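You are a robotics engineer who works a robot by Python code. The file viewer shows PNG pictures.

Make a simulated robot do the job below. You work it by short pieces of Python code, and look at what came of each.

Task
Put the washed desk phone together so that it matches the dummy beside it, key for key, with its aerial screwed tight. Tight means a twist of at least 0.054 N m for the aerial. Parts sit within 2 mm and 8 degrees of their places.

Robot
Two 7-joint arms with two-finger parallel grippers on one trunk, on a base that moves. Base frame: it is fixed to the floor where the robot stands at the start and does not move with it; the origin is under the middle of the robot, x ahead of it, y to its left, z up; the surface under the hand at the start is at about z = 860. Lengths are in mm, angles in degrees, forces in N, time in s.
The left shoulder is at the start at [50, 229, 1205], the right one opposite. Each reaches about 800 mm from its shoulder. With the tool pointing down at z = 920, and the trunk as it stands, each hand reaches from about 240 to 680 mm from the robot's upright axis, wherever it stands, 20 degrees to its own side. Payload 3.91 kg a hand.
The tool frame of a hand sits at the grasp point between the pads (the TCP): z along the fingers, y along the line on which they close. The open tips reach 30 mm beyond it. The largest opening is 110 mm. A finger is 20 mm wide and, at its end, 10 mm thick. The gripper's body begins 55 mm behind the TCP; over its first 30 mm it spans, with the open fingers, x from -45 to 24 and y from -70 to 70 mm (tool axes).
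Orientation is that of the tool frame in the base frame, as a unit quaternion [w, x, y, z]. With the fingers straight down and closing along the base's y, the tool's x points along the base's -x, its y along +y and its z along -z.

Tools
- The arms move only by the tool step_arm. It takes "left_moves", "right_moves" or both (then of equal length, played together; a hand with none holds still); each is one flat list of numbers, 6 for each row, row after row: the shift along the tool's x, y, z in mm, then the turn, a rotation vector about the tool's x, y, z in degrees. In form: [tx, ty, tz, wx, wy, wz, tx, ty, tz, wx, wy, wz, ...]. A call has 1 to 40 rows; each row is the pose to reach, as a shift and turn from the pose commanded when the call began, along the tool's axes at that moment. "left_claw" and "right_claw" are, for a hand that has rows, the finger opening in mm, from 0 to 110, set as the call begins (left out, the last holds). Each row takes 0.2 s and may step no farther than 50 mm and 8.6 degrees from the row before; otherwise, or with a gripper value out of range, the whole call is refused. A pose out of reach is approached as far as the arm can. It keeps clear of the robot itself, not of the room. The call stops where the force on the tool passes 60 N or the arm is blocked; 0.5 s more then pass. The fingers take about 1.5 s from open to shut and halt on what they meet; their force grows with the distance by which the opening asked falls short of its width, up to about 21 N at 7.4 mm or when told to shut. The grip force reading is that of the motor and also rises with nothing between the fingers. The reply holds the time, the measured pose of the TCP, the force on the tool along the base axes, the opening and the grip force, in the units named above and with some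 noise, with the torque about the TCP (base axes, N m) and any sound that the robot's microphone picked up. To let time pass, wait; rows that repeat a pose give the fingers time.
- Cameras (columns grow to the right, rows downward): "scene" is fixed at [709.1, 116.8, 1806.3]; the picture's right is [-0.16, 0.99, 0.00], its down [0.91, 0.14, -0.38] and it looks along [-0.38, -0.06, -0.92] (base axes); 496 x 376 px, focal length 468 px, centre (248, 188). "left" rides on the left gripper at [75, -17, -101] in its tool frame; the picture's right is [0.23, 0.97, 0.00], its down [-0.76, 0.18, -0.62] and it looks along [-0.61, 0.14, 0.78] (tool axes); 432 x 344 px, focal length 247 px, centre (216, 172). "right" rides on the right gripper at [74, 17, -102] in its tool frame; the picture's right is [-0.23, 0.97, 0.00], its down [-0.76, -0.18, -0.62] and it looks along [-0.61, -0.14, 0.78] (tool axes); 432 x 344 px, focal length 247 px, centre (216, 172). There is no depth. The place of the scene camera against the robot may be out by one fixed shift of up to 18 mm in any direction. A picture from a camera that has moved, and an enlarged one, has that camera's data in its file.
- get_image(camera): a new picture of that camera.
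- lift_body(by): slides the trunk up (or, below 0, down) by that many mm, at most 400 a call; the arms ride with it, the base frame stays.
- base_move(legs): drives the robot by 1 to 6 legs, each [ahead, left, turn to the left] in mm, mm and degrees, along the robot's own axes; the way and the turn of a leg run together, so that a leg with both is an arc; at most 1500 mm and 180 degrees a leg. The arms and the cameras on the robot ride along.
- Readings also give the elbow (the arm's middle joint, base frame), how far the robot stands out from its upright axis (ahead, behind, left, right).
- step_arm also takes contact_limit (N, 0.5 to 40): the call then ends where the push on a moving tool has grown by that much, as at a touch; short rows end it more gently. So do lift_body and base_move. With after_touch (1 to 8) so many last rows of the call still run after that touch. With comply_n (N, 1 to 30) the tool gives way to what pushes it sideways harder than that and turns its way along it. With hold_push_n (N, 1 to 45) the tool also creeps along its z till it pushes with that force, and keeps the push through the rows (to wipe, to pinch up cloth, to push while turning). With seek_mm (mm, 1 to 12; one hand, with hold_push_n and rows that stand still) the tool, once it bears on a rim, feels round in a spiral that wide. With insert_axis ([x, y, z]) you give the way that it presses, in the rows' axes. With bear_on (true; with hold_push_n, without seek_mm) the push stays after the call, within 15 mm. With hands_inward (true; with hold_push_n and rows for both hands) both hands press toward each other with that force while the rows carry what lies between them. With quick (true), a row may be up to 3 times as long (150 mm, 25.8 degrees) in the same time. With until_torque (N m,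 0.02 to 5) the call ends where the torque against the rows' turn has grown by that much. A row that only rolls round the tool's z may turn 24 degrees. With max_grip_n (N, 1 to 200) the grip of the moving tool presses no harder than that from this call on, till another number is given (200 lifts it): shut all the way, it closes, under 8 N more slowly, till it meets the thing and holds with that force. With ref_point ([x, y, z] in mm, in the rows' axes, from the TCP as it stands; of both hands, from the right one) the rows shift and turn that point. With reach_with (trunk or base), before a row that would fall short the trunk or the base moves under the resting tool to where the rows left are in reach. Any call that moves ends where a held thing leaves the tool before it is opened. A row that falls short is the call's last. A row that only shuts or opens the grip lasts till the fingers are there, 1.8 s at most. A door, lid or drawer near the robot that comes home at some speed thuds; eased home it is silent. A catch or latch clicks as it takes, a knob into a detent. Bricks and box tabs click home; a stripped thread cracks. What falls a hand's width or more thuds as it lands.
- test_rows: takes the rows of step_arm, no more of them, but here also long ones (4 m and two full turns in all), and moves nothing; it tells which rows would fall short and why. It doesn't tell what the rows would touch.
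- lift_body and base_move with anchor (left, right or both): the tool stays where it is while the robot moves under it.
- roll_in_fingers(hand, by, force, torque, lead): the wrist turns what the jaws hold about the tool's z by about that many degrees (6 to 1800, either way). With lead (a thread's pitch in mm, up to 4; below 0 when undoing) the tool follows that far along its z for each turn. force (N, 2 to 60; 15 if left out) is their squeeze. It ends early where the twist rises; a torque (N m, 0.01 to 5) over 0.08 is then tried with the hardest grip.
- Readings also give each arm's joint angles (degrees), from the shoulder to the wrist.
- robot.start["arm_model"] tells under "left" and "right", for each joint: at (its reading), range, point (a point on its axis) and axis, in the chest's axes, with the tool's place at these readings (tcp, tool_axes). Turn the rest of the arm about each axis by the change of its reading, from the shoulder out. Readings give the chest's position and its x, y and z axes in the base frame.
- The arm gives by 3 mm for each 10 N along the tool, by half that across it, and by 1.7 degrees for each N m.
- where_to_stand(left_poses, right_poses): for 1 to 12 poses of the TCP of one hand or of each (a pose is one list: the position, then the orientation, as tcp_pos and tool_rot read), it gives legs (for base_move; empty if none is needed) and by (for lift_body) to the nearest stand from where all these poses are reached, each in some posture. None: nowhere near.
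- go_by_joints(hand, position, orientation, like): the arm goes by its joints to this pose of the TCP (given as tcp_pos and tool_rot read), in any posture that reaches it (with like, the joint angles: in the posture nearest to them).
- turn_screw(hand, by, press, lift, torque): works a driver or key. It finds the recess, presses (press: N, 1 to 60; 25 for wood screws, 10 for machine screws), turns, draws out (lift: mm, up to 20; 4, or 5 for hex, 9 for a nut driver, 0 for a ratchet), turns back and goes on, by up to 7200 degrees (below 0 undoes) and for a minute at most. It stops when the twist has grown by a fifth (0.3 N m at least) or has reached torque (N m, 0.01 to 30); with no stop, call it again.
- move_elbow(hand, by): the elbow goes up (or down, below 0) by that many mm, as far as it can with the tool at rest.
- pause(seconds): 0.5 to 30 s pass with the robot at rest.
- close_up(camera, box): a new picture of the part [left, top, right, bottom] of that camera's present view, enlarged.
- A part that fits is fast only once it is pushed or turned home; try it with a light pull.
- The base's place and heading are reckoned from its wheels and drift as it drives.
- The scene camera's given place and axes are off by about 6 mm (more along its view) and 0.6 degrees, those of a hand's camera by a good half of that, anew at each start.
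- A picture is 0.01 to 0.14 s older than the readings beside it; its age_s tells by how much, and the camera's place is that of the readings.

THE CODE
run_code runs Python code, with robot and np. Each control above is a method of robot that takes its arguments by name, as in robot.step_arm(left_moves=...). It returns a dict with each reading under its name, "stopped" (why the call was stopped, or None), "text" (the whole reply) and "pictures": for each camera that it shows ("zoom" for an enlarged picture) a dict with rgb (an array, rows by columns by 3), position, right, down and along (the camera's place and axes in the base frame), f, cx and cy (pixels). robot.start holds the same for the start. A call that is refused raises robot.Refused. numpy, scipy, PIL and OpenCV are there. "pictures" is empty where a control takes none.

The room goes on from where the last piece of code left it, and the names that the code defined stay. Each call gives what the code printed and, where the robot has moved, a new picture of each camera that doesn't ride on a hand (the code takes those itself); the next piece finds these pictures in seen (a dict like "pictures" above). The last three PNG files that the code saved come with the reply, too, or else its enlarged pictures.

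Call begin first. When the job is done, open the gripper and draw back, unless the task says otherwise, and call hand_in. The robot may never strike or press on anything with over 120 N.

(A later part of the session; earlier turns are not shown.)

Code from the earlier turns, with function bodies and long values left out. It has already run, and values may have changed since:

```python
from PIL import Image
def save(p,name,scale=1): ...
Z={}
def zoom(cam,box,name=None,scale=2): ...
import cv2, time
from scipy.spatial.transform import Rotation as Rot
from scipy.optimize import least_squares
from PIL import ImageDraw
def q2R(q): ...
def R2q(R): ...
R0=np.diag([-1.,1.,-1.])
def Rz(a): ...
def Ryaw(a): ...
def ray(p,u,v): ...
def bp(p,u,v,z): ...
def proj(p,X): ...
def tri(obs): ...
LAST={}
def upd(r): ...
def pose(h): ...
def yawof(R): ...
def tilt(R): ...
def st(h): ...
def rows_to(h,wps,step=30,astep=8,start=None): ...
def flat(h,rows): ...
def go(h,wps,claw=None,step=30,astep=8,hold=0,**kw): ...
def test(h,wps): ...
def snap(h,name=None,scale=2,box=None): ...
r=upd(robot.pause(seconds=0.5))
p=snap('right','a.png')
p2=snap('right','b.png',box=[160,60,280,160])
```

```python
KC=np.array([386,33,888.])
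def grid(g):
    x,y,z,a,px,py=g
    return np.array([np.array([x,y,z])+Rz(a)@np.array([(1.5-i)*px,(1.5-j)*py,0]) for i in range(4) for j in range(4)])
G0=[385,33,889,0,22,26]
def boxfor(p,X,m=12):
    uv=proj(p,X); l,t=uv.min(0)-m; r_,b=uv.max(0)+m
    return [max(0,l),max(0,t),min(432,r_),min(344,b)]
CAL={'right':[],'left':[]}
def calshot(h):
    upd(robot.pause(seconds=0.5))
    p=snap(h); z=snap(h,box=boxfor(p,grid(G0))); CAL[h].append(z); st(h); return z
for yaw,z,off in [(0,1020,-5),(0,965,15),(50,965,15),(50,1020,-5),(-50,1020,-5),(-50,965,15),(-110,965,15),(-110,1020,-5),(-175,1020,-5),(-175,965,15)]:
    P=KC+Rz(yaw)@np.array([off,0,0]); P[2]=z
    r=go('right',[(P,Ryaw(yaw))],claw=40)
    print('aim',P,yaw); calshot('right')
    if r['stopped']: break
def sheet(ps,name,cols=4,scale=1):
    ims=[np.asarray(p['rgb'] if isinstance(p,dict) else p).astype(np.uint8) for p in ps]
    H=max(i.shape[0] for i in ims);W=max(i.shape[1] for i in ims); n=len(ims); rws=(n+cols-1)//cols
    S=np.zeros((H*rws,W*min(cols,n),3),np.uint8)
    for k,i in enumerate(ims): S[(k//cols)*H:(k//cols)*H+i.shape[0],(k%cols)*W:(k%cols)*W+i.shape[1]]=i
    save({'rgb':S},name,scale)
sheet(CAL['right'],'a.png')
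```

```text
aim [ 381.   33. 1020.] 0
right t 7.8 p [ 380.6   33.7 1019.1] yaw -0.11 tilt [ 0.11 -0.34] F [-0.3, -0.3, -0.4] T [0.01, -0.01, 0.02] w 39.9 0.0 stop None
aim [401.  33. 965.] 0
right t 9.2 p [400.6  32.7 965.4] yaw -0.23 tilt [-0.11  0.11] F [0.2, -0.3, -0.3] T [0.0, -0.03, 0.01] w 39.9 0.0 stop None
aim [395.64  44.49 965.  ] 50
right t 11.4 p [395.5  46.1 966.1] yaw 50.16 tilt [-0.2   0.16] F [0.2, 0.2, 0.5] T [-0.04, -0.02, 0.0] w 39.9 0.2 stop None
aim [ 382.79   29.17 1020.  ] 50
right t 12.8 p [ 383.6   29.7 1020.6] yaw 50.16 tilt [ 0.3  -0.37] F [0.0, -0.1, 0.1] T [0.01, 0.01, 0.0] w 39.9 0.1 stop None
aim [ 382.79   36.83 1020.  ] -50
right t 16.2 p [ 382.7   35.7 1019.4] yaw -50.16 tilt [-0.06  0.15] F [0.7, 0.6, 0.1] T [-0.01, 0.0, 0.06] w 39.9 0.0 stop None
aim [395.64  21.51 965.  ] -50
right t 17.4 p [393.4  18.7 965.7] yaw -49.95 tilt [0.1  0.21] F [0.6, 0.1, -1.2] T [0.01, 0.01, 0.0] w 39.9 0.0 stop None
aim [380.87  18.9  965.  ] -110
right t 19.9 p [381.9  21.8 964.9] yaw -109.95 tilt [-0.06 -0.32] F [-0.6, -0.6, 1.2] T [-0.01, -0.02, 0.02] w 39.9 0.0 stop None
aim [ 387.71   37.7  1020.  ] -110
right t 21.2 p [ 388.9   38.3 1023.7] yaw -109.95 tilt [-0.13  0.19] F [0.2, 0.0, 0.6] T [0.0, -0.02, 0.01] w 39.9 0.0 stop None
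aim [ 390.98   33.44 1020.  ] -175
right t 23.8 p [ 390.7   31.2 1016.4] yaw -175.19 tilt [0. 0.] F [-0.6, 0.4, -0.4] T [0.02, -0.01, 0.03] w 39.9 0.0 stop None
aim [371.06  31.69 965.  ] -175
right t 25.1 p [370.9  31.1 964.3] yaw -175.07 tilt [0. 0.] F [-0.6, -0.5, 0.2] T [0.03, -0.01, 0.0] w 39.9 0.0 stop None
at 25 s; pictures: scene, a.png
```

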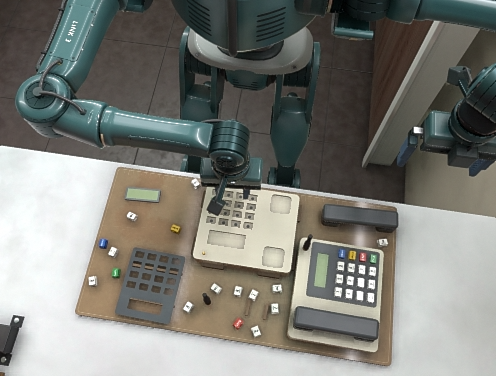

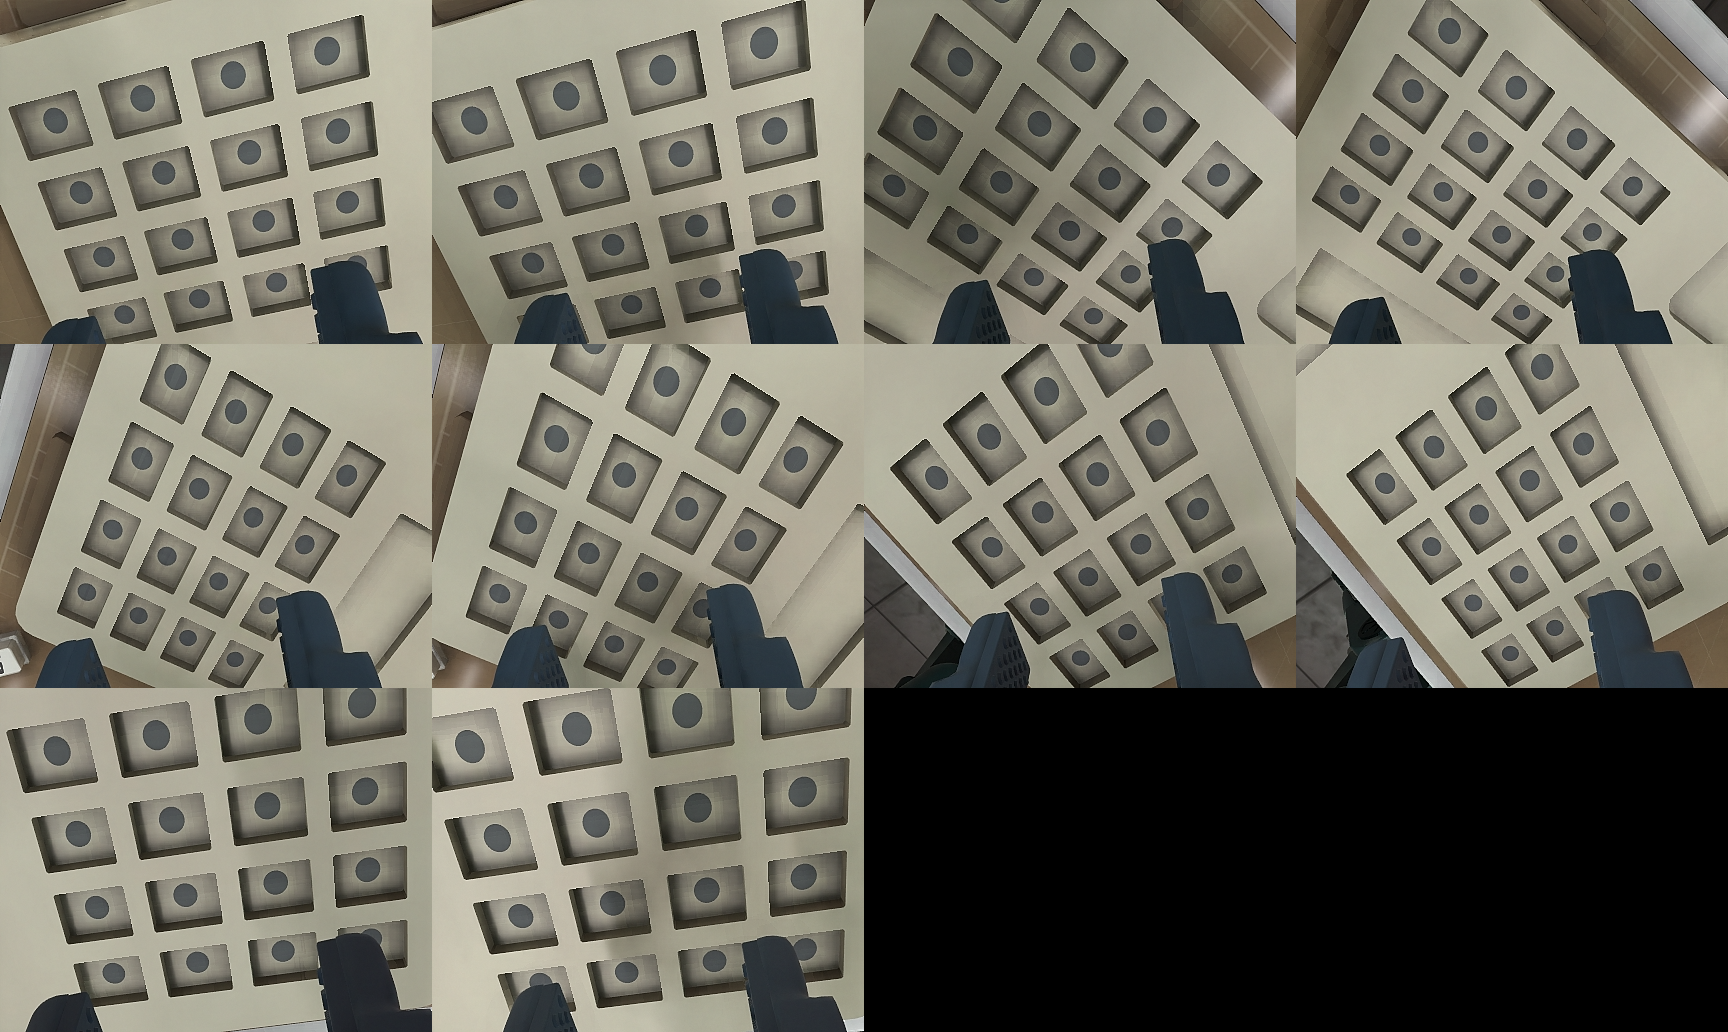

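```python
def dots(p):
    im=np.asarray(p['rgb']).astype(np.float32); g=cv2.GaussianBlur(im,(0,0),0.8)
    R_,G_,B_=g[...,0],g[...,1],g[...,2]
    m=((B_-R_)>-0.02*R_+0)&(G_>50)&(G_<125)&((B_-R_)<0.33*G_)
    m=cv2.morphologyEx(m.astype(np.uint8),cv2.MORPH_OPEN,np.ones((3,3),np.uint8))
    cs,_=cv2.findContours(m,cv2.RETR_EXTERNAL,cv2.CHAIN_APPROX_NONE); out=[]
    for c in cs:
        A=cv2.contourArea(c)
        if A<90 or A>1500 or len(c)<10: continue
        e=cv2.fitEllipse(c); ea=np.pi*e[1][0]*e[1][1]/4
        x,y,w,h=cv2.boundingRect(c)
        if x<=0 or y<=0 or x+w>=m.shape[1] or y+h>=m.shape[0]: continue
        if abs(A/ea-1)<0.035 and e[1][0]/e[1][1]>0.7:
            M=cv2.moments(c); out.append([M['m10']/M['m00']+0.5,M['m01']/M['m00']+0.5])
    return np.array(out)
DEL={'right':np.zeros(6),'left':np.zeros(6),'scene':np.zeros(6)}
def corr(p,d=None):
    d=DEL[p['h']] if d is None else d
    C=np.stack([p['right'],p['down'],p['along']],1).astype(float)
    q=dict(p); q['position']=np.array(p['position'])+C@d[:3]; C2=C@Rot.from_rotvec(d[3:6],degrees=True).as_matrix()
    q['right'],q['down'],q['along']=C2.T; return q
def match(ps,g,d,tol=28):
    obs=[]
    for p in ps:
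        D=dots(p); uv=proj(corr(p,d),grid(g)); 
        for a in D:
            k=np.argmin(np.linalg.norm(uv-a,axis=1))
            if np.linalg.norm(uv[k]-a)<tol: obs.append((p,k,a))
    return obs
obs=match(CAL['right'],G0,DEL['right']); print(len(obs))
def res(x,obs):
    G=grid(x[:6]); return np.concatenate([(proj(corr(p,x[6:12]),G[k])-a)/p['f']*200 for p,k,a in obs])
s=least_squares(res,np.r_[G0,np.zeros(6)],args=(obs,),loss='soft_l1',f_scale=0.3); print(s.x, np.sqrt(np.mean(s.fun**2)))
e=s.fun.reshape(-1,2)
for p in CAL['right']:
    I=[i for i,o in enumerate(obs) if o[0] is p]; print(len(I),e[I].mean(0),e[I].std(0))
print(np.sqrt(np.diag(np.linalg.inv(s.jac.T@s.jac)))*0.3)
```

```text
141
[389.09  30.7  936.21  -1.78  21.58  26.74   6.8   31.97 -35.98   0.2   -1.52   1.09] 0.4268294467495566
15 [-0.38 -0.23] [0.03 0.06]
14 [ 0.24 -0.03] [0.12 0.05]
13 [-0.13  0.45] [0.12 0.1 ]
16 [0.32 0.14] [0.08 0.09]
15 [0.21 0.95] [0.06 0.06]
14 [-0.52 -0.23] [0.16 0.05]
14 [-0.06  0.3 ] [0.11 0.07]
15 [-0.22 -0.34] [0.09 0.13]
14 [-0.   -0.02] [0.05 0.05]
11 [ 1.09 -0.65] [0.19 0.1 ]
[ 0.05  0.05 11.68  0.71  0.16  0.2   0.47  7.26  9.26  0.09  0.28  0.66]
at 25 s; pictures: none, as the robot has not moved
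```

```python
def Rt(yaw,ty=0,tx=0): return Ryaw(yaw)@Rot.from_euler('y',ty,degrees=True).as_matrix()@Rot.from_euler('x',tx,degrees=True).as_matrix()
G0=[388,31,889,-1.5,21,26]
def viewpose(R,tgt,pt): return np.array(tgt)-R@np.array(pt,float)
V=[(-175,20,0,[10,0,100]),(-90,0,0,[0,70,120]),(-90,0,0,[0,-70,120]),(-90,22,0,[10,0,100]),(0,22,0,[10,0,100]),(0,-15,0,[10,0,100]),(0,0,18,[10,0,100]),(0,0,-18,[10,0,100]),(0,0,0,[-10,80,130]),(0,0,0,[-10,-70,130]),(0,0,0,[-20,0,200])]
for yaw,ty,tx,pt in V:
    R=Rt(yaw,ty,tx); P=viewpose(R,KC,pt)
    t=test('right',[(P,R)])
    if 'every row' not in t: print('skip',P,t); continue
    r=go('right',[(P,R)]); print('aim',P,yaw); calshot('right')
    if r['stopped']: break
sheet(CAL['right'][10:],'a.png')
obs=match(CAL['right'],G0,DEL['right']); print(len(obs))
s=least_squares(res,np.r_[G0,np.zeros(6)],args=(obs,),loss='soft_l1',f_scale=0.3); print(s.x, np.sqrt(np.mean(s.fun**2)))
e=s.fun.reshape(-1,2)
for p in CAL['right']:
    I=[i for i,o in enumerate(obs) if o[0] is p]; print(len(I),e[I].mean(0),e[I].std(0))
print(np.sqrt(np.diag(np.linalg.inv(s.jac.T@s.jac)))*0.3)
```

```text
aim [342.57  29.2  978.55] -175
right t 26.6 p [342.6  30.8 979.8] yaw -174.91 tilt [19.46  1.89] F [0.5, 0.1, 0.3] T [0.02, 0.0, -0.01] w 39.9 0.1 stop None
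aim [ 316.   33. 1008.] -90
right t 29.7 p [ 315.4   33.2 1007.9] yaw -89.92 tilt [0.16 0.  ] F [-0.7, 0.3, -0.1] T [0.03, -0.03, 0.0] w 39.9 0.1 stop None
aim [ 456.   33. 1008.] -90
right t 31.6 p [ 455.8   36.1 1006.1] yaw -90.00 tilt [ 0.   -0.16] F [0.1, -0.5, -0.9] T [0.05, -0.02, 0.02] w 39.9 0.1 stop None
aim [386.   -13.73 976.97] -90
right t 33.3 p [387.3 -16.  977. ] yaw -90.17 tilt [ 0.03 21.48] F [0.0, 0.8, 0.3] T [0.02, -0.02, 0.02] w 39.9 0.0 stop None
aim [432.73  33.   976.97] 0
right t 36.5 p [431.8  33.3 977.7] yaw -0.02 tilt [-21.6   -0.11] F [-0.4, 0.0, -0.3] T [-0.01, -0.01, 0.04] w 39.9 0.0 stop None
aim [369.78  33.   987.18] 0
right t 38.4 p [369.8  31.7 986.9] yaw -0.10 tilt [15.11 -0.13] F [-1.0, 0.0, -0.6] T [0.02, -0.03, -0.01] w 39.9 0.0 stop None
aim [396.    63.9  983.11] 0
right t 39.9 p [395.1  64.3 982.8] yaw 0.11 tilt [  0.02 -17.55] F [-0.5, -0.3, -0.3] T [0.01, 0.03, -0.03] w 39.9 0.0 stop None
aim [396.     2.1  983.11] 0
right t 41.8 p [397.3  -0.1 983.8] yaw 0.19 tilt [ 0.19 17.65] F [0.2, -0.5, -0.1] T [0.01, 0.0, 0.01] w 39.9 0.0 stop None
aim [ 376.  -47. 1018.] 0
right t 43.3 p [ 375.   -45.8 1017.2] yaw -0.23 tilt [-0.34 -0.11] F [0.4, -0.2, -0.3] T [0.01, -0.02, 0.0] w 39.9 0.0 stop None
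aim [ 376.  103. 1018.] 0
right t 45.2 p [ 375.2  104.3 1016.4] yaw 0.23 tilt [-0.    0.23] F [0.0, -0.5, 0.0] T [-0.03, -0.01, -0.02] w 39.9 0.1 stop None
aim [ 366.   33. 1088.] 0
right t 46.9 p [ 368.7   32.4 1091.3] yaw -0.23 tilt [ 0.11 -0.11] F [0.6, 0.1, 0.1] T [0.01, -0.02, 0.01] w 39.9 0.1 stop None
295
[389.2   30.72 892.93  -0.15  20.94  25.95   4.31   1.54   3.46  -0.13  -0.42  -0.16] 0.5231147620839173
15 [-0.49 -0.45] [0.06 0.06]
14 [0.33 0.23] [0.06 0.02]
15 [-0.25  0.5 ] [0.08 0.09]
16 [0.42 0.1 ] [0.04 0.04]
15 [0.11 1.06] [0.06 0.18]
14 [0.03 0.04] [0.03 0.05]
14 [0.09 0.18] [0.08 0.06]
15 [-0.13 -0.43] [0.05 0.05]
14 [-0.22 -0.32] [0.03 0.02]
11 [ 1.53 -0.9 ] [0.1  0.03]
11 [0.15 0.85] [0.06 0.08]
14 [0.   0.58] [0.02 0.07]
14 [-0.32  0.05] [0.06 0.02]
14 [-0.17 -0.3 ] [0.1  0.07]
13 [0.82 0.1 ] [0.09 0.07]
12 [-0.15 -0.08] [0.03 0.03]
14 [-0.98 -0.22] [0.18 0.05]
15 [-0.07 -0.46] [0.13 0.11]
14 [-0.26 -1.23] [0.19 0.15]
15 [ 0.12 -0.01] [0.05 0.08]
16 [0.91 0.58] [0.07 0.1 ]
[0.03 0.03 0.14 0.07 0.03 0.03 0.18 0.24 0.2  0.06 0.05 0.06]
at 47 s; pictures: scene, a.png
```

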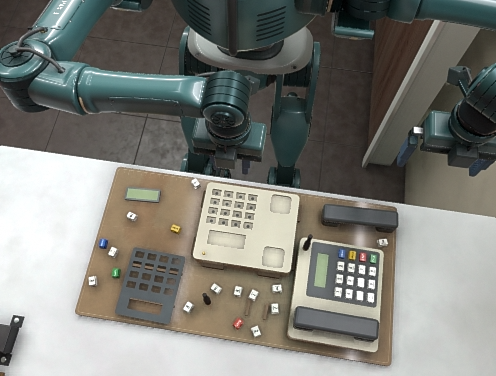

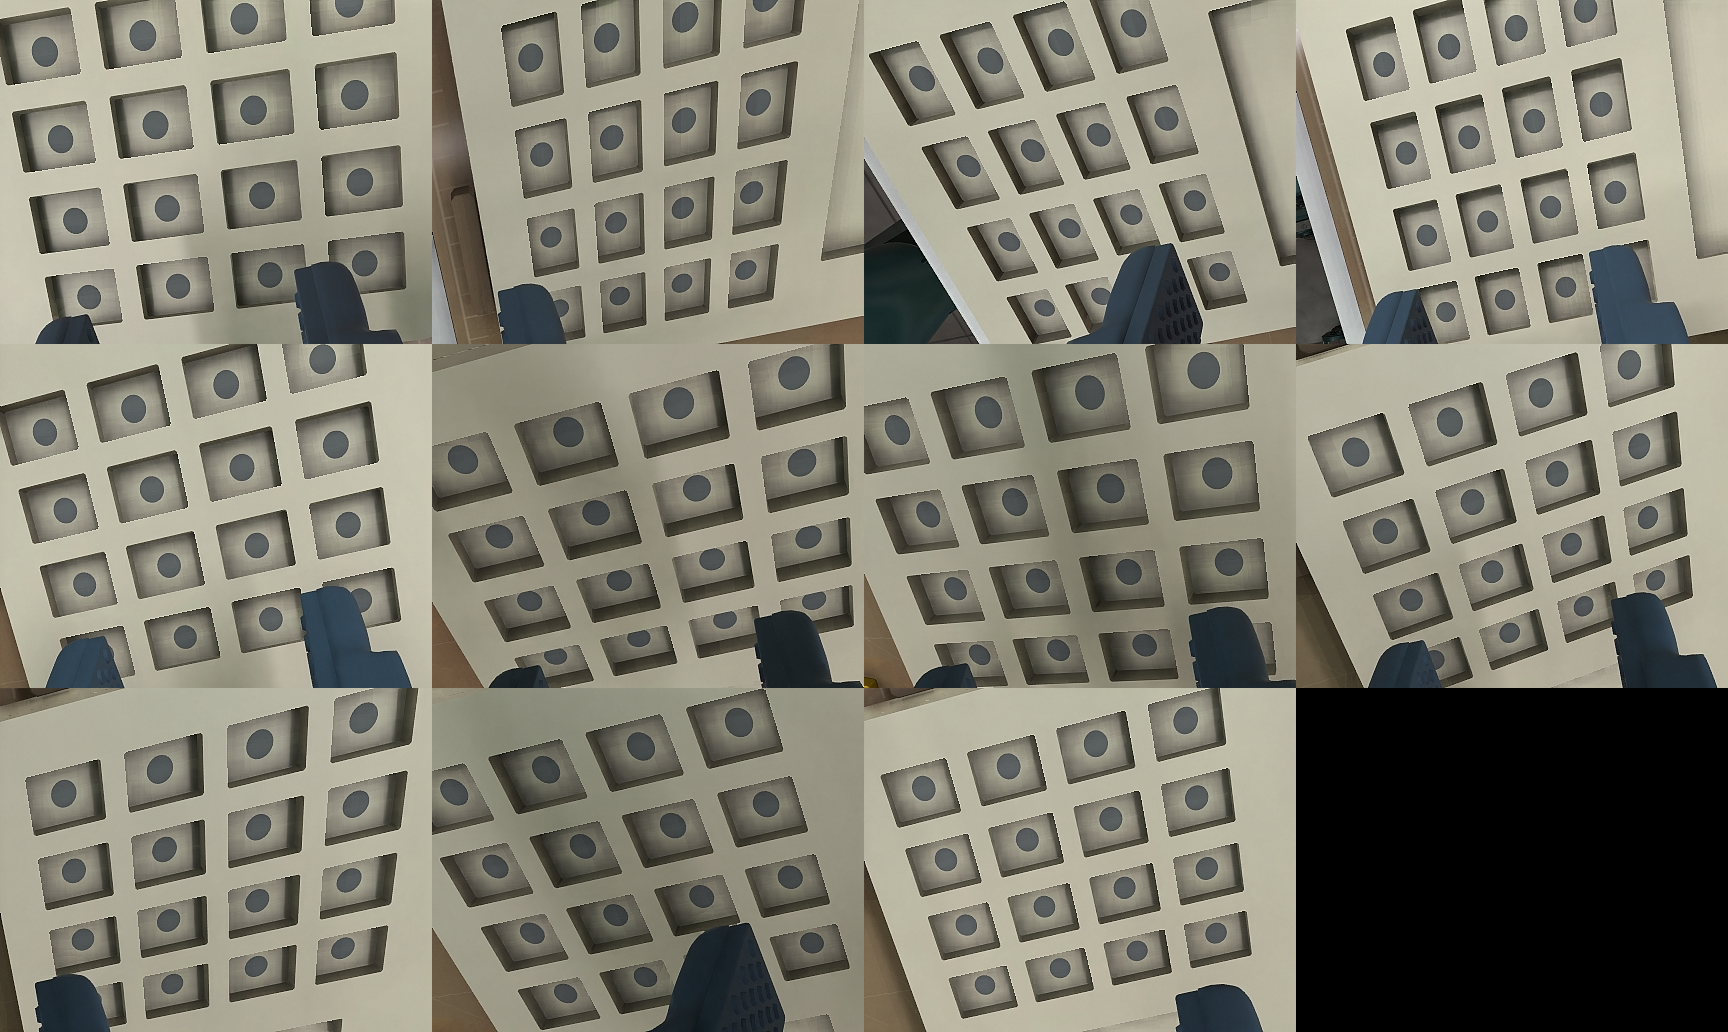

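```python
from scipy.ndimage import map_coordinates, gaussian_filter1d
def res2(x,obs):
    G=grid(np.r_[x[:4],21,26]); return np.concatenate([(proj(corr(p,x[4:10]),G[k])-a)/p['f']*200 for p,k,a in obs])
s=least_squares(res2,np.r_[G0[:4],np.zeros(6)],args=(obs,),loss='soft_l1',f_scale=0.5); print(s.x)
GG=np.r_[s.x[:4],21,26]; DEL['right']=s.x[4:10].copy()
def shifted(p,d,c):
    # camera moved by world shift d[:3] and turned by d[3:] about point c
    Q=Rot.from_rotvec(d[3:6],degrees=True).as_matrix(); q=dict(p)
    q['position']=Q@(np.array(p['position'])-c)+c+d[:3]
    for k in('right','down','along'): q[k]=Q@np.array(p[k])
    return q
def pnp(p,g):
    pc=corr(p); o=match([p],g,DEL[p['h']],tol=20); G=grid(g); c=g[:3]
    f=lambda d: np.r_[np.concatenate([(proj(shifted(pc,d,c),G[k])-a)/0.3 for _,k,a in o]),d[:3]/1.0,d[3:]/0.25]
    s=least_squares(f,np.zeros(6),loss='soft_l1'); return shifted(pc,s.x,c),s.x
def sample(p,X):
    uv=proj(p,X); im=np.asarray(p['rgb']).astype(np.float32)
    return np.stack([map_coordinates(im[...,c],[uv[...,1]-0.5,uv[...,0]-0.5],order=1,cval=np.nan) for c in range(3)],-1)
def rect(p,c,z,size=(60,60),ppm=8,yaw=0):
    # top view: up = +x, left = +y
    H,W=int(size[0]*ppm),int(size[1]*ppm)
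    ii,jj=np.meshgrid(np.arange(H),np.arange(W),indexing='ij')
    L=np.stack([(H/2-ii-0.5)/ppm,(W/2-jj-0.5)/ppm,0*ii],-1)@Rz(yaw).T+np.array([c[0],c[1],z])
    return np.nan_to_num(sample(p,L)).astype(np.uint8)
def edgepts(p,c,yaw,a,b,z,rng=1.5,frac=0.6,n=7,sign=1,thr=12,sides=range(4),wt=(1/3,1/3,1/3),sg=2):
    # a,b half sizes along local x,y; sign=+1: brighter outside. returns (side,u,v)
    Q=Rz(yaw); out=[]; t=np.arange(-rng,rng+1e-6,0.05)
    for sd in sides:
        nrm=np.array([[1,0,0],[0,1,0],[-1,0,0],[0,-1,0]][sd],float); tg=np.array([-nrm[1],nrm[0],0]); hn,ht=(a,b) if sd%2==0 else (b,a)
        for s_ in np.linspace(-frac,frac,n)*ht:
            X=(np.outer(hn+t,nrm)+s_*tg)@Q.T+np.array([c[0],c[1],z])
            I=np.mean([sample(p,X+(Q@tg)*o)@np.array(wt) for o in(-0.3,0,0.3)],0)
            if np.isnan(I).any(): continue
            g=gaussian_filter1d(I,sg,order=1)/0.05
            g=np.abs(g) if sign==0 else sign*g
            k=np.argmax(g)
            if g[k]<thr or k<2 or k>len(t)-3: continue
            out.append((sd,*proj(p,X[k])))
    return out
def edgeres(p,pts,c,yaw,a,b,z):
    Q=Rz(yaw); pts=np.array(pts); 
    d=np.array(p['along'])+np.outer((pts[:,1]-p['cx'])/p['f'],p['right'])+np.outer((pts[:,2]-p['cy'])/p['f'],p['down'])
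    o=np.array(p['position']); X=o+d*((z-o[2])/d[:,2])[:,None]; L=(X-np.array([c[0],c[1],z]))@Q
    sd=pts[:,0].astype(int)
    return np.choose(sd,[L[:,0]-a,L[:,1]-b,-L[:,0]-a,-L[:,1]-b])
CP=[pnp(p,GG) for p in CAL['right']]
for q,d in CP[:21]: print(d)
G=grid(GG); E=[]
for q,d in CP:
    for k in (5,6,9,10):
        pts=edgepts(q,G[k],GG[3],8.2,10.5,GG[2]+4,rng=1.8)
        if pts: E.append((q,k,pts))
f=lambda x: np.concatenate([edgeres(q,pts,G[k]+[x[3],x[4],0],GG[3],x[0],x[1],GG[2]+x[2]) for q,k,pts in E])
s=least_squares(f,[8,10,4,0,0],loss='soft_l1',f_scale=0.1); print(s.x,np.median(abs(s.fun)))
sheet([rect(CP[i][0],GG,GG[2]+s.x[2],(90,110),5,GG[3]) for i in (0,4,7,8)],'a.png',2)
```

```text
[389.22  30.73 892.91  -0.16   4.31   1.46   3.17  -0.17  -0.41  -0.15]
[-0.45 -0.48 -0.51  0.16  0.04 -0.04]
[0.13 0.28 0.51 0.1  0.03 0.03]
[ 0.32 -0.01  0.73  0.1   0.11 -0.03]
[-0.19  0.4   0.06  0.19  0.1   0.07]
[ 0.54 -0.84  0.44  0.18 -0.07 -0.09]
[ 0.01  0.05  0.29  0.09 -0.16 -0.01]
[ 0.12  0.01  0.67  0.01 -0.1   0.03]
[ 0.09  0.46 -0.26 -0.   -0.23  0.01]
[ 0.41  0.24 -0.03 -0.13 -0.12  0.01]
[ 0.41 -1.32 -0.36 -0.07 -0.11  0.01]
[-0.82 -0.03  0.13 -0.1  -0.01 -0.08]
[-0.22 -0.38  0.46  0.04 -0.15 -0.03]
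[-0.21  0.12  0.17  0.01 -0.13  0.04]
[-0.16  0.35 -0.46 -0.04 -0.12 -0.01]
[ 0.28  0.71 -0.24  0.11 -0.01 -0.12]
[-0.19 -0.09  0.14  0.04  0.09  0.05]
[-0.29 -0.95 -0.02  0.13  0.1   0.06]
[-0.11  0.24 -0.99  0.1   0.01  0.12]
[-1.61 -0.51  0.62  0.24  0.07  0.04]
[-0.01  0.23  0.04  0.22  0.03 -0.08]
[ 0.99  1.1   0.16  0.14  0.08 -0.06]
[ 7.44  9.93  5.99  0.01 -0.02] 0.02981563918399388
at 47 s; pictures: a.png
```

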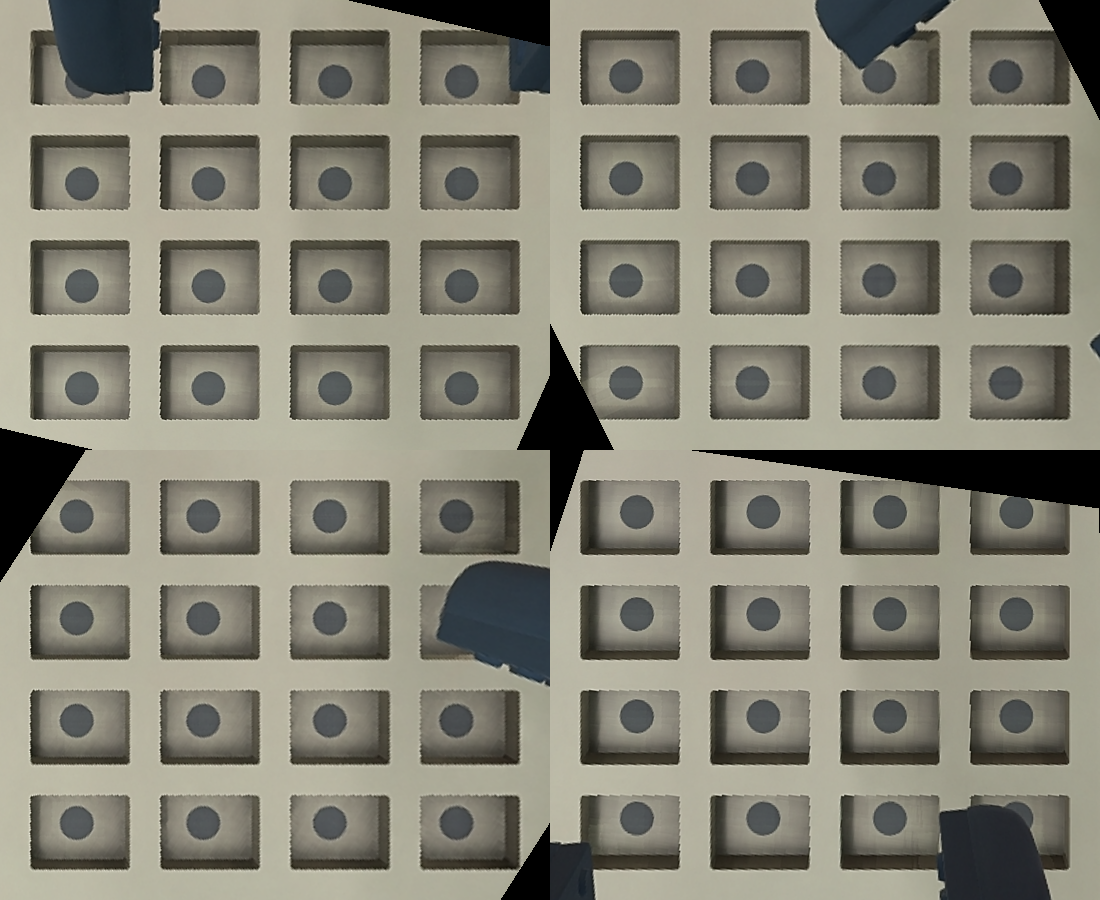

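```python
def look(h,X,rad=18,name=None,scale=2,settle=True):
    if settle: upd(robot.pause(seconds=0.5))
    p=corr(snap(h)); X=np.array(X,float); uv=proj(p,X); w=rad*p['f']/((X-p['position'])@p['along'])
    w=max(w,344/12)
    u=np.clip(uv[0],w*1.256,432-w*1.256); v=np.clip(uv[1],w,344-w)
    z=snap(h,name,scale,box=[u-w*1.256,v-w,u+w*1.256,v+w]); return corr(z)
# scene camera: shift only, from the dots
Z['ph']=dict(Z['ph'],h='scene')
o=match([Z['ph']],GG,np.zeros(6),tol=30); print(len(o))
KV=[]
X=np.array([426,-177,872.])
for yaw,ty,pt in [(0,0,[10,0,70]),(-90,0,[10,0,70]),(-180,0,[10,0,70]),(-90,-25,[10,0,70])]:
    R=Rt(yaw,ty); P=viewpose(R,X,pt)
    t=test('right',[(P,R)])
    if 'every row' not in t: print('skip',P,t); continue
    wps=[(P,R)]
    if not KV: wps=[([P[0],P[1],1030],R)]+wps
    r=go('right',wps); st('right'); KV.append(look('right',X))
sheet(KV,'a.png',2,1.5)
```

```text
16
right t 49.6 p [ 435.4 -179.2  942.8] yaw 0.34 tilt [0.11 0.11] F [0.7, 1.3, 0.4] T [0.01, -0.01, 0.01] w 39.9 0.0 stop None
right t 52.9 p [ 424.6 -183.8  939.5] yaw -90.32 tilt [-0.24 -0.24] F [-0.5, 1.0, 0.5] T [-0.02, -0.01, -0.01] w 39.9 0.1 stop None
right t 56.1 p [ 416.6 -176.5  942.8] yaw 179.77 tilt [0.   0.34] F [0.2, -0.7, -0.2] T [-0.03, -0.03, 0.01] w 39.9 0.0 stop None
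right t 59.5 p [ 425.3 -157.2  939.7] yaw -89.72 tilt [ -0.03 -24.59] F [-0.4, -0.2, 0.4] T [-0.01, -0.01, -0.01] w 39.9 0.0 stop None
at 60 s; pictures: scene, a.png
```

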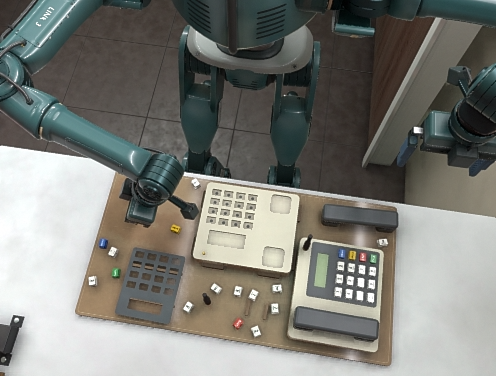

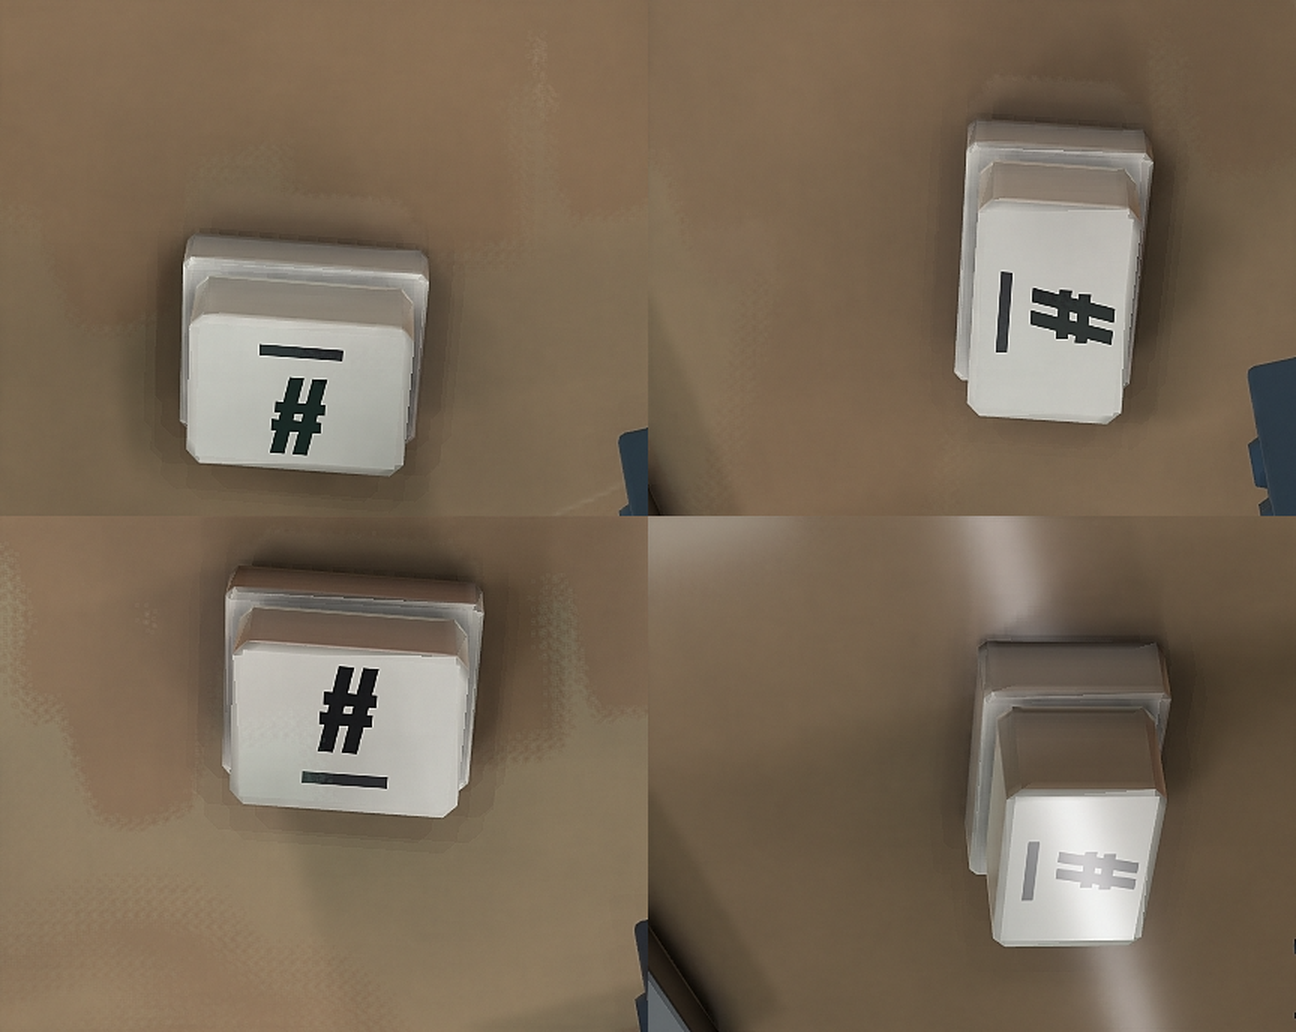

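```python
# side: 0:+x 1:+y 2:-x 3:-y ; level: t cap top, c cap base, f flange top, b bottom
M=[(0,'t',2,300,321),(0,'t',0,295,470),(0,'t',3,188,390),(0,'t',1,408,400),(0,'c',2,305,283),(0,'f',2,305,263),(0,'b',2,305,242),(0,'f',3,181,340),(0,'f',1,423,350),(0,'t',0,200,463),(0,'t',0,390,476),
(2,'t',0,350,649),(2,'t',2,345,810),(2,'t',1,231,720),(2,'t',3,464,735),(2,'c',0,352,614),(2,'f',0,355,595),(2,'b',0,355,575),(2,'f',1,223,680),(2,'f',3,477,695),(2,'t',2,243,803),(2,'t',2,443,817),
(1,'t',1,1055,205),(1,'t',3,1045,420),(1,'t',2,972,310),(1,'t',0,1130,315),(1,'c',1,1058,166),(1,'f',1,1060,148),(1,'b',1,1060,126),(1,'f',2,959,260),(1,'f',0,1143,265),
(3,'t',1,1085,793),(3,'t',3,1068,946),(3,'t',2,999,868),(3,'t',0,1153,865),(3,'c',1,1080,709),(3,'f',1,1075,692),(3,'b',1,1075,642),(3,'f',2,977,780)]
def f(x):
    cx,cy,yaw,zt,a,b,A,B,d1,H=x[:10]; sh=x[10:].reshape(4,2); out=[]
    for v,l,sd,u,w in M:
        u=u/1.5-432*(v%2); w=w/1.5-344*(v//2)
        aa,bb,z={'t':(a,b,zt),'c':(a,b,zt-d1),'f':(A,B,zt-d1),'b':(A,B,zt-H)}[l]
        out.append(edgeres(KV[v],[(sd,u,w)],[cx+sh[v,0],cy+sh[v,1]],yaw,aa,bb,z)[0]/0.1)
    return np.r_[out,x[10:]/0.6]
s=least_squares(f,np.r_[426,-177,-15,875,6,8,7,9,7,12,np.zeros(8)]); print(s.x); print(s.fun)
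print(np.sqrt(np.diag(np.linalg.inv(s.jac.T@s.jac))))
print(tri([(KV[0],298/1.5,416/1.5),(KV[1],(1073-648)/1.5,316/1.5),(KV[2],348/1.5,(710-516)/1.5),(KV[3],(1097-648)/1.5,(870-516)/1.5)]))
```

```text
[ 432.31 -180.14  -17.23  881.03    5.91    8.39    7.14    9.68    8.34   13.56    0.57   -0.35   -0.6     0.85   -0.36   -0.45    0.38   -0.05]
[ 1.18  0.65  0.38  0.15 -1.5   1.96 -0.7  -1.02 -0.83  0.43  0.04  0.7   0.02  1.51  1.81 -0.85  0.77 -0.4   0.18  0.04  0.    0.25  1.23 -0.27 -0.06 -0.18
 -0.39  0.31 -1.24 -0.09 -0.19 -1.81 -0.94  0.28 -0.95 -1.67  1.68  0.89 -1.34  0.95 -0.59 -1.    1.41 -0.6  -0.75  0.64 -0.08]
[0.3  0.37 0.38 0.55 0.03 0.05 0.05 0.05 0.1  0.14 0.39 0.33 0.3  0.3  0.35 0.41 0.31 0.49]
(array([ 433.83, -180.56,  880.89]), [0.5962614724573202, 0.9797333635622055, 0.5885874104042991, 0.41772519062581226])
at 60 s; pictures: none, as the robot has not moved
```

```python
r=go('right',[([425,-170,1000],Ryaw(-60)),([400,105,975],Ryaw(0))],claw=0); st('right')
r=go('right',[([400,105,940],Ryaw(0))],hold=2); st('right')
r=go('right',[([400,105,922],Ryaw(0))],step=0.6,contact_limit=2); st('right'); print(r['text'])
r=upd(robot.pause(seconds=1)); st('right'); print(r['right_mean force'])
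p=snap('right',box=[170,85,250,149]); pc=corr(p)
def draw(p,lines,name=None,scale=2,col=(255,0,0)):
    im=Image.fromarray(np.asarray(p['rgb']).astype(np.uint8)); im=im.resize((im.width*scale,im.height*scale),Image.LANCZOS); d=ImageDraw.Draw(im)
    for L in lines:
        c=col
        if isinstance(L,tuple): L,c=L
        uv=proj(p,np.array(L,float))*scale; d.line([tuple(x) for x in uv],fill=c,width=1)
    if name: im.save(name)
    return np.array(im)
def tool2w(p,L): return np.array(L,float)@p['tR'].T+p['tp']
draw(pc,[tool2w(p,[[10,-10,30],[10,10,30],[-10,10,30],[-10,-10,30],[10,-10,30]]),tool2w(p,[[10,0,30],[10,0,0]])],'a.png')
pfull=snap('right','b.png')
pz=snap('right',box=[40,0,200,130]); 
PT=(p,pz,pose('right'),r['right_mean force'])
r=go('right',[([400,105,960],Ryaw(0))]); st('right')
```

```text
right t 63.4 p [397.6 104.9 973.5] yaw 0.23 tilt [ 0.23 -0.11] F [0.2, -0.3, 0.3] T [-0.02, 0.03, 0.0] w 0.2 16.1 stop None
right t 64.3 p [401.  107.3 940. ] yaw -0.34 tilt [ 0.11 -0.  ] F [0.5, -0.6, 0.4] T [0.0, 0.04, -0.01] w 0.2 16.8 stop None
STOPPED stopped in row 26 (right hand): the force on the tool changed by as much as was asked; the commanded pose now lies on the row's line, as far along as the tool got
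right t 70.0 p [401.9 102.1 926.7] yaw -0.34 tilt [0. 0.] F [-0.2, -0.4, -0.4] T [0.01, 0.01, -0.01] w 0.2 16.6 stop stopped in row 26 (right hand): the force on the tool changed by as much as was asked; the commanded pose now lies on the row's line, as far along as the tool got
t: 70.0
left_tcp_pos: [330.1, 381.7, 1129.7]
left_tool_rot: [0.0, -0.001, 1.0, 0.0]
left_contact_force: [0.4, 0.4, -1.0]
left_ft_torque: [-0.01, -0.03, -0.01]
left_gripper_width: 109.9
left_gripper_force: 0.0
left_joint angles: [101.3, 85.7, -79.3, 120.6, 102.4, -108.3, 37.1]
left_elbow: [94.8, 534.7, 1221.8]
right_tcp_pos: [401.9, 102.1, 926.7]
right_tool_rot: [0.0, 0.003, 1.0, 0.0]
right_contact_force: [-0.2, -0.4, -0.4]
right_ft_torque: [0.01, 0.01, -0.01]
right_gripper_width: 0.2
right_gripper_force: 16.6
right_joint angles: [82.1, -3.4, -97.8, 80.3, -96.7, 81.4, -94.8]
right_elbow: [355.1, -192.6, 1166.1]
right joints allow a turn about the tool's z of: [270.0, -70.0]
trunk travel left (down, up): [-430.0, 73.0]
robot x, y, heading: [0.2, 2.2, 0.0]
stands out: [447.0, 295.0, 599.0, 295.0]
chest position: [0.6, -0.2, 1210.5]
chest axes: [[1.0, 0.0, 0.0001], [0.0, 1.0, 0.0], [-0.0001, 0.0, 1.0]]
stopped in row 26 (right hand): the force on the tool changed by as much as was asked; the commanded pose now lies on the row's line, as far along as the tool got
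right t 71.0 p [401.9 102.1 926.7] yaw -0.00 tilt [0.11 0.23] F [-0.1, 0.2, -0.7] T [0.01, 0.0, -0.03] w 0.2 16.9 stop None
[0.1, -0.04, -0.05]
right t 71.8 p [399.7 104.6 963.1] yaw 0.11 tilt [-0.34 -0.11] F [-0.4, -1.1, -0.3] T [0.0, 0.01, 0.02] w 0.2 16.9 stop None
at 72 s; pictures: scene, a.png, b.png
```

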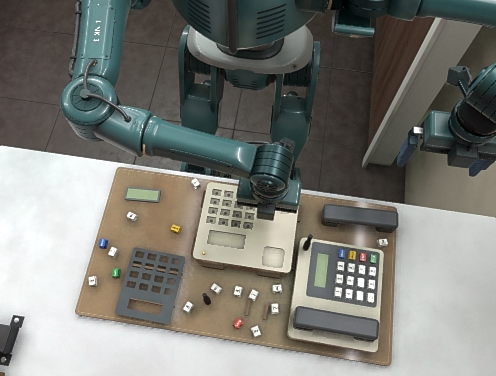

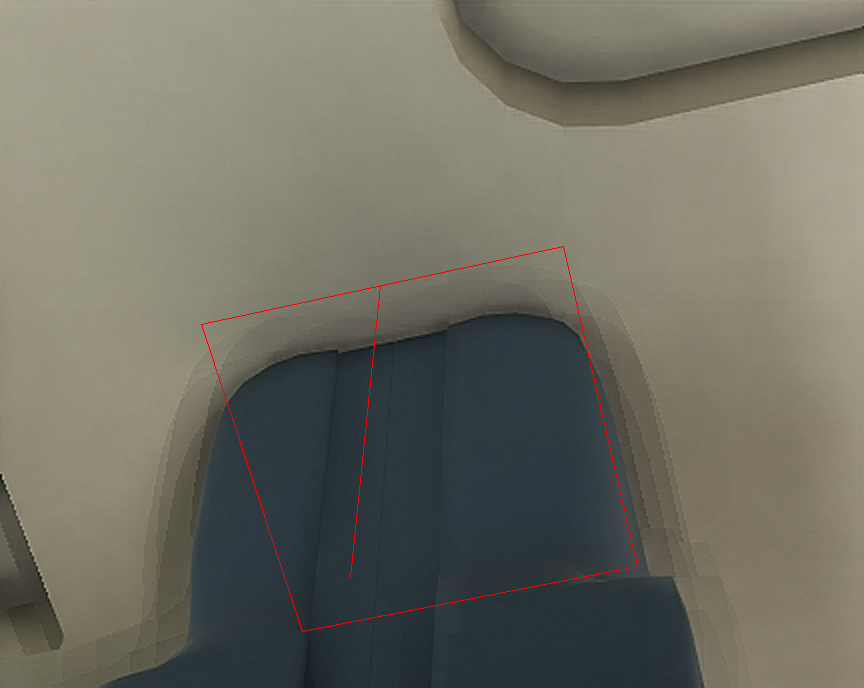

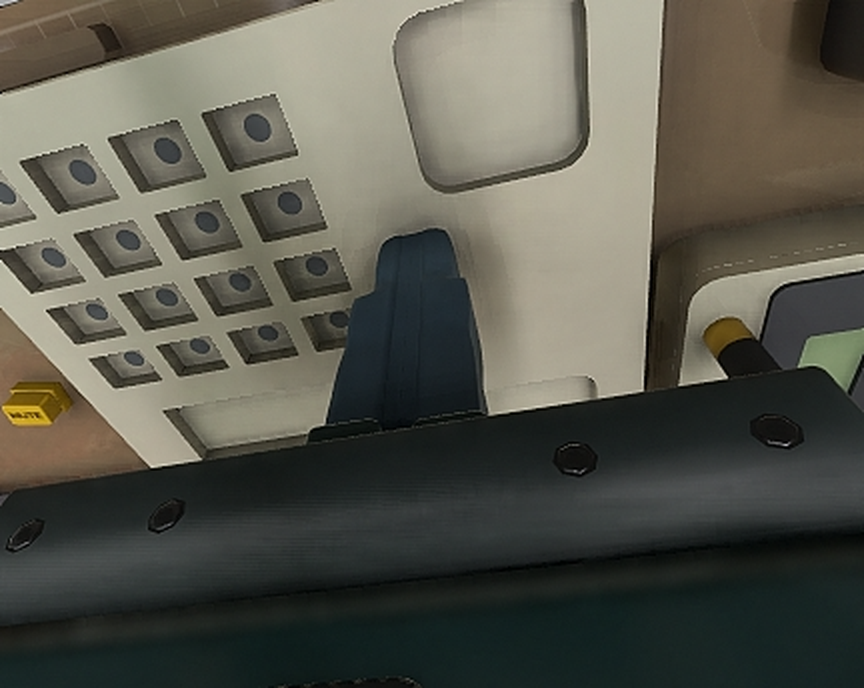

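```python
def rel(h,d,rv=(0,0,0),n=1,hold=0,claw=None,**kw):
    p0,Rr=pose(h); a=[]
    for i in list(range(1,n+1))+[n]*hold: a+=list(Rr.T@np.array(d,float)*i/n)+list(Rr.T@np.array(rv,float)*i/n)
    k={h+'_moves':[float(x) for x in a]}
    if claw is not None: k[h+'_claw']=float(claw)
    return upd(robot.step_arm(**k,**kw))
r=go('right',[([400,33,960],Ryaw(0))],claw=40); st('right')
def campos(h):
    p=snap(h); z=snap(h,box=boxfor(p,grid(GG))); q,d=pnp(z,GG)
    Q=Rot.from_rotvec(d[3:],degrees=True).as_matrix(); tip=z['tp']+z['tR']@[0,0,30]
    return Q@(tip-GG[:3])+GG[:3]+d[:3]
pp=pose('right')[0]; pc=campos('right')
for d in [(0,0,0),(0,0,0),(1,0,0),(1,0,0),(-1,0,0),(-1,0,0),(0,1,0),(0,1,0),(0,-1,0),(0,-1,0),(0,0,-1),(0,0,-1),(0,0,-5),(0,0,5),(0.3,0,0),(0,0.3,0),(-0.3,0,0),(0,-0.3,0),(0,0,0)]:
    r=rel('right',d,hold=1); p1=pose('right')[0]; c1=campos('right'); print(d,p1-pp,c1-pc,p1,r['t'],r['chest position']); pp,pc=p1,c1
```

```text
right t 72.8 p [400.3  33.3 959.3] yaw 0.12 tilt [ 0.46 -0.23] F [-0.2, -0.3, 0.4] T [0.05, 0.02, 0.02] w 40.2 0.1 stop None
(0, 0, 0) [0.  0.1 0.1] [-0.05  0.12  0.17] [400.3  33.4 959.4] 73.2 [0.7, -0.2, 1210.6]
(0, 0, 0) [0.  0.1 0. ] [-0.02  0.17 -0.03] [400.3  33.5 959.4] 73.7 [0.7, -0.2, 1210.6]
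(1, 0, 0) [-0.2  0.3  0.2] [-0.94  0.85  0.32] [400.1  33.8 959.6] 74.2 [0.7, -0.2, 1210.6]
(1, 0, 0) [ 2.3  1.2 -1.3] [ 4.39  1.16 -1.56] [402.4  35.  958.3] 74.7 [0.8, -0.2, 1210.6]
(-1, 0, 0) [-0.2  0.   0. ] [-0.24  0.02  0.07] [402.2  35.  958.3] 75.2 [0.7, -0.2, 1210.6]
(-1, 0, 0) [-2.2  0.5  0.5] [-4.44  1.54 -0.25] [400.   35.5 958.8] 75.8 [0.7, -0.2, 1210.6]
(0, 1, 0) [ 0.   0.1 -0.1] [ 0.03  0.1  -0.11] [400.   35.6 958.7] 76.3 [0.7, -0.2, 1210.6]
(0, 1, 0) [ 0.9  1.3 -0.3] [1.24 0.42 0.56] [400.9  36.9 958.4] 76.8 [0.7, -0.1, 1210.6]
(0, -1, 0) [ 0.1 -0.7 -1.7] [-0.41 -1.45 -1.65] [401.   36.2 956.7] 77.3 [0.7, -0.2, 1210.6]
(0, -1, 0) [ 0.1 -0.1  0. ] [ 0.01 -0.17  0.03] [401.1  36.1 956.7] 77.8 [0.7, -0.2, 1210.6]
(0, 0, -1) [ 0.4 -2.2  0.8] [ 2.26 -0.59  1.72] [401.5  33.9 957.5] 78.5 [0.7, -0.2, 1210.5]
(0, 0, -1) [-1.5  0.6 -1. ] [-2.66 -0.83 -2.55] [400.   34.5 956.5] 79.0 [0.7, -0.2, 1210.5]
(0, 0, -5) [ 1.2 -0.2 -5.1] [ 0.84  0.77 -4.41] [401.2  34.3 951.4] 79.6 [0.7, -0.2, 1210.6]
(0, 0, 5) [-0.9  1.9  5.6] [-0.01  0.11  5.64] [400.3  36.2 957. ] 80.2 [0.6, -0.2, 1210.6]
(0.3, 0, 0) [ 0.2 -0.1  0. ] [ 0.17 -0.07 -0.03] [400.5  36.1 957. ] 80.7 [0.7, -0.2, 1210.6]
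(0, 0.3, 0) [ 0.  -0.1  0. ] [ 0.04 -0.15  0.04] [400.5  36.  957. ] 81.2 [0.7, -0.2, 1210.6]
(-0.3, 0, 0) [ 0.1  0.  -0.2] [0.94 1.55 0.84] [400.6  36.  956.8] 81.7 [0.7, -0.2, 1210.6]
(0, -0.3, 0) [0. 0. 0.] [-0.01 -0.07 -0.01] [400.6  36.  956.8] 82.2 [0.7, -0.2, 1210.6]
(0, 0, 0) [-0.1  0.   0. ] [-0.08 -0.01  0.02] [400.5  36.  956.8] 82.7 [0.7, -0.2, 1210.6]
at 83 s; pictures: scene, 214_zoom.png, 217_zoom.png, 220_zoom.png
```

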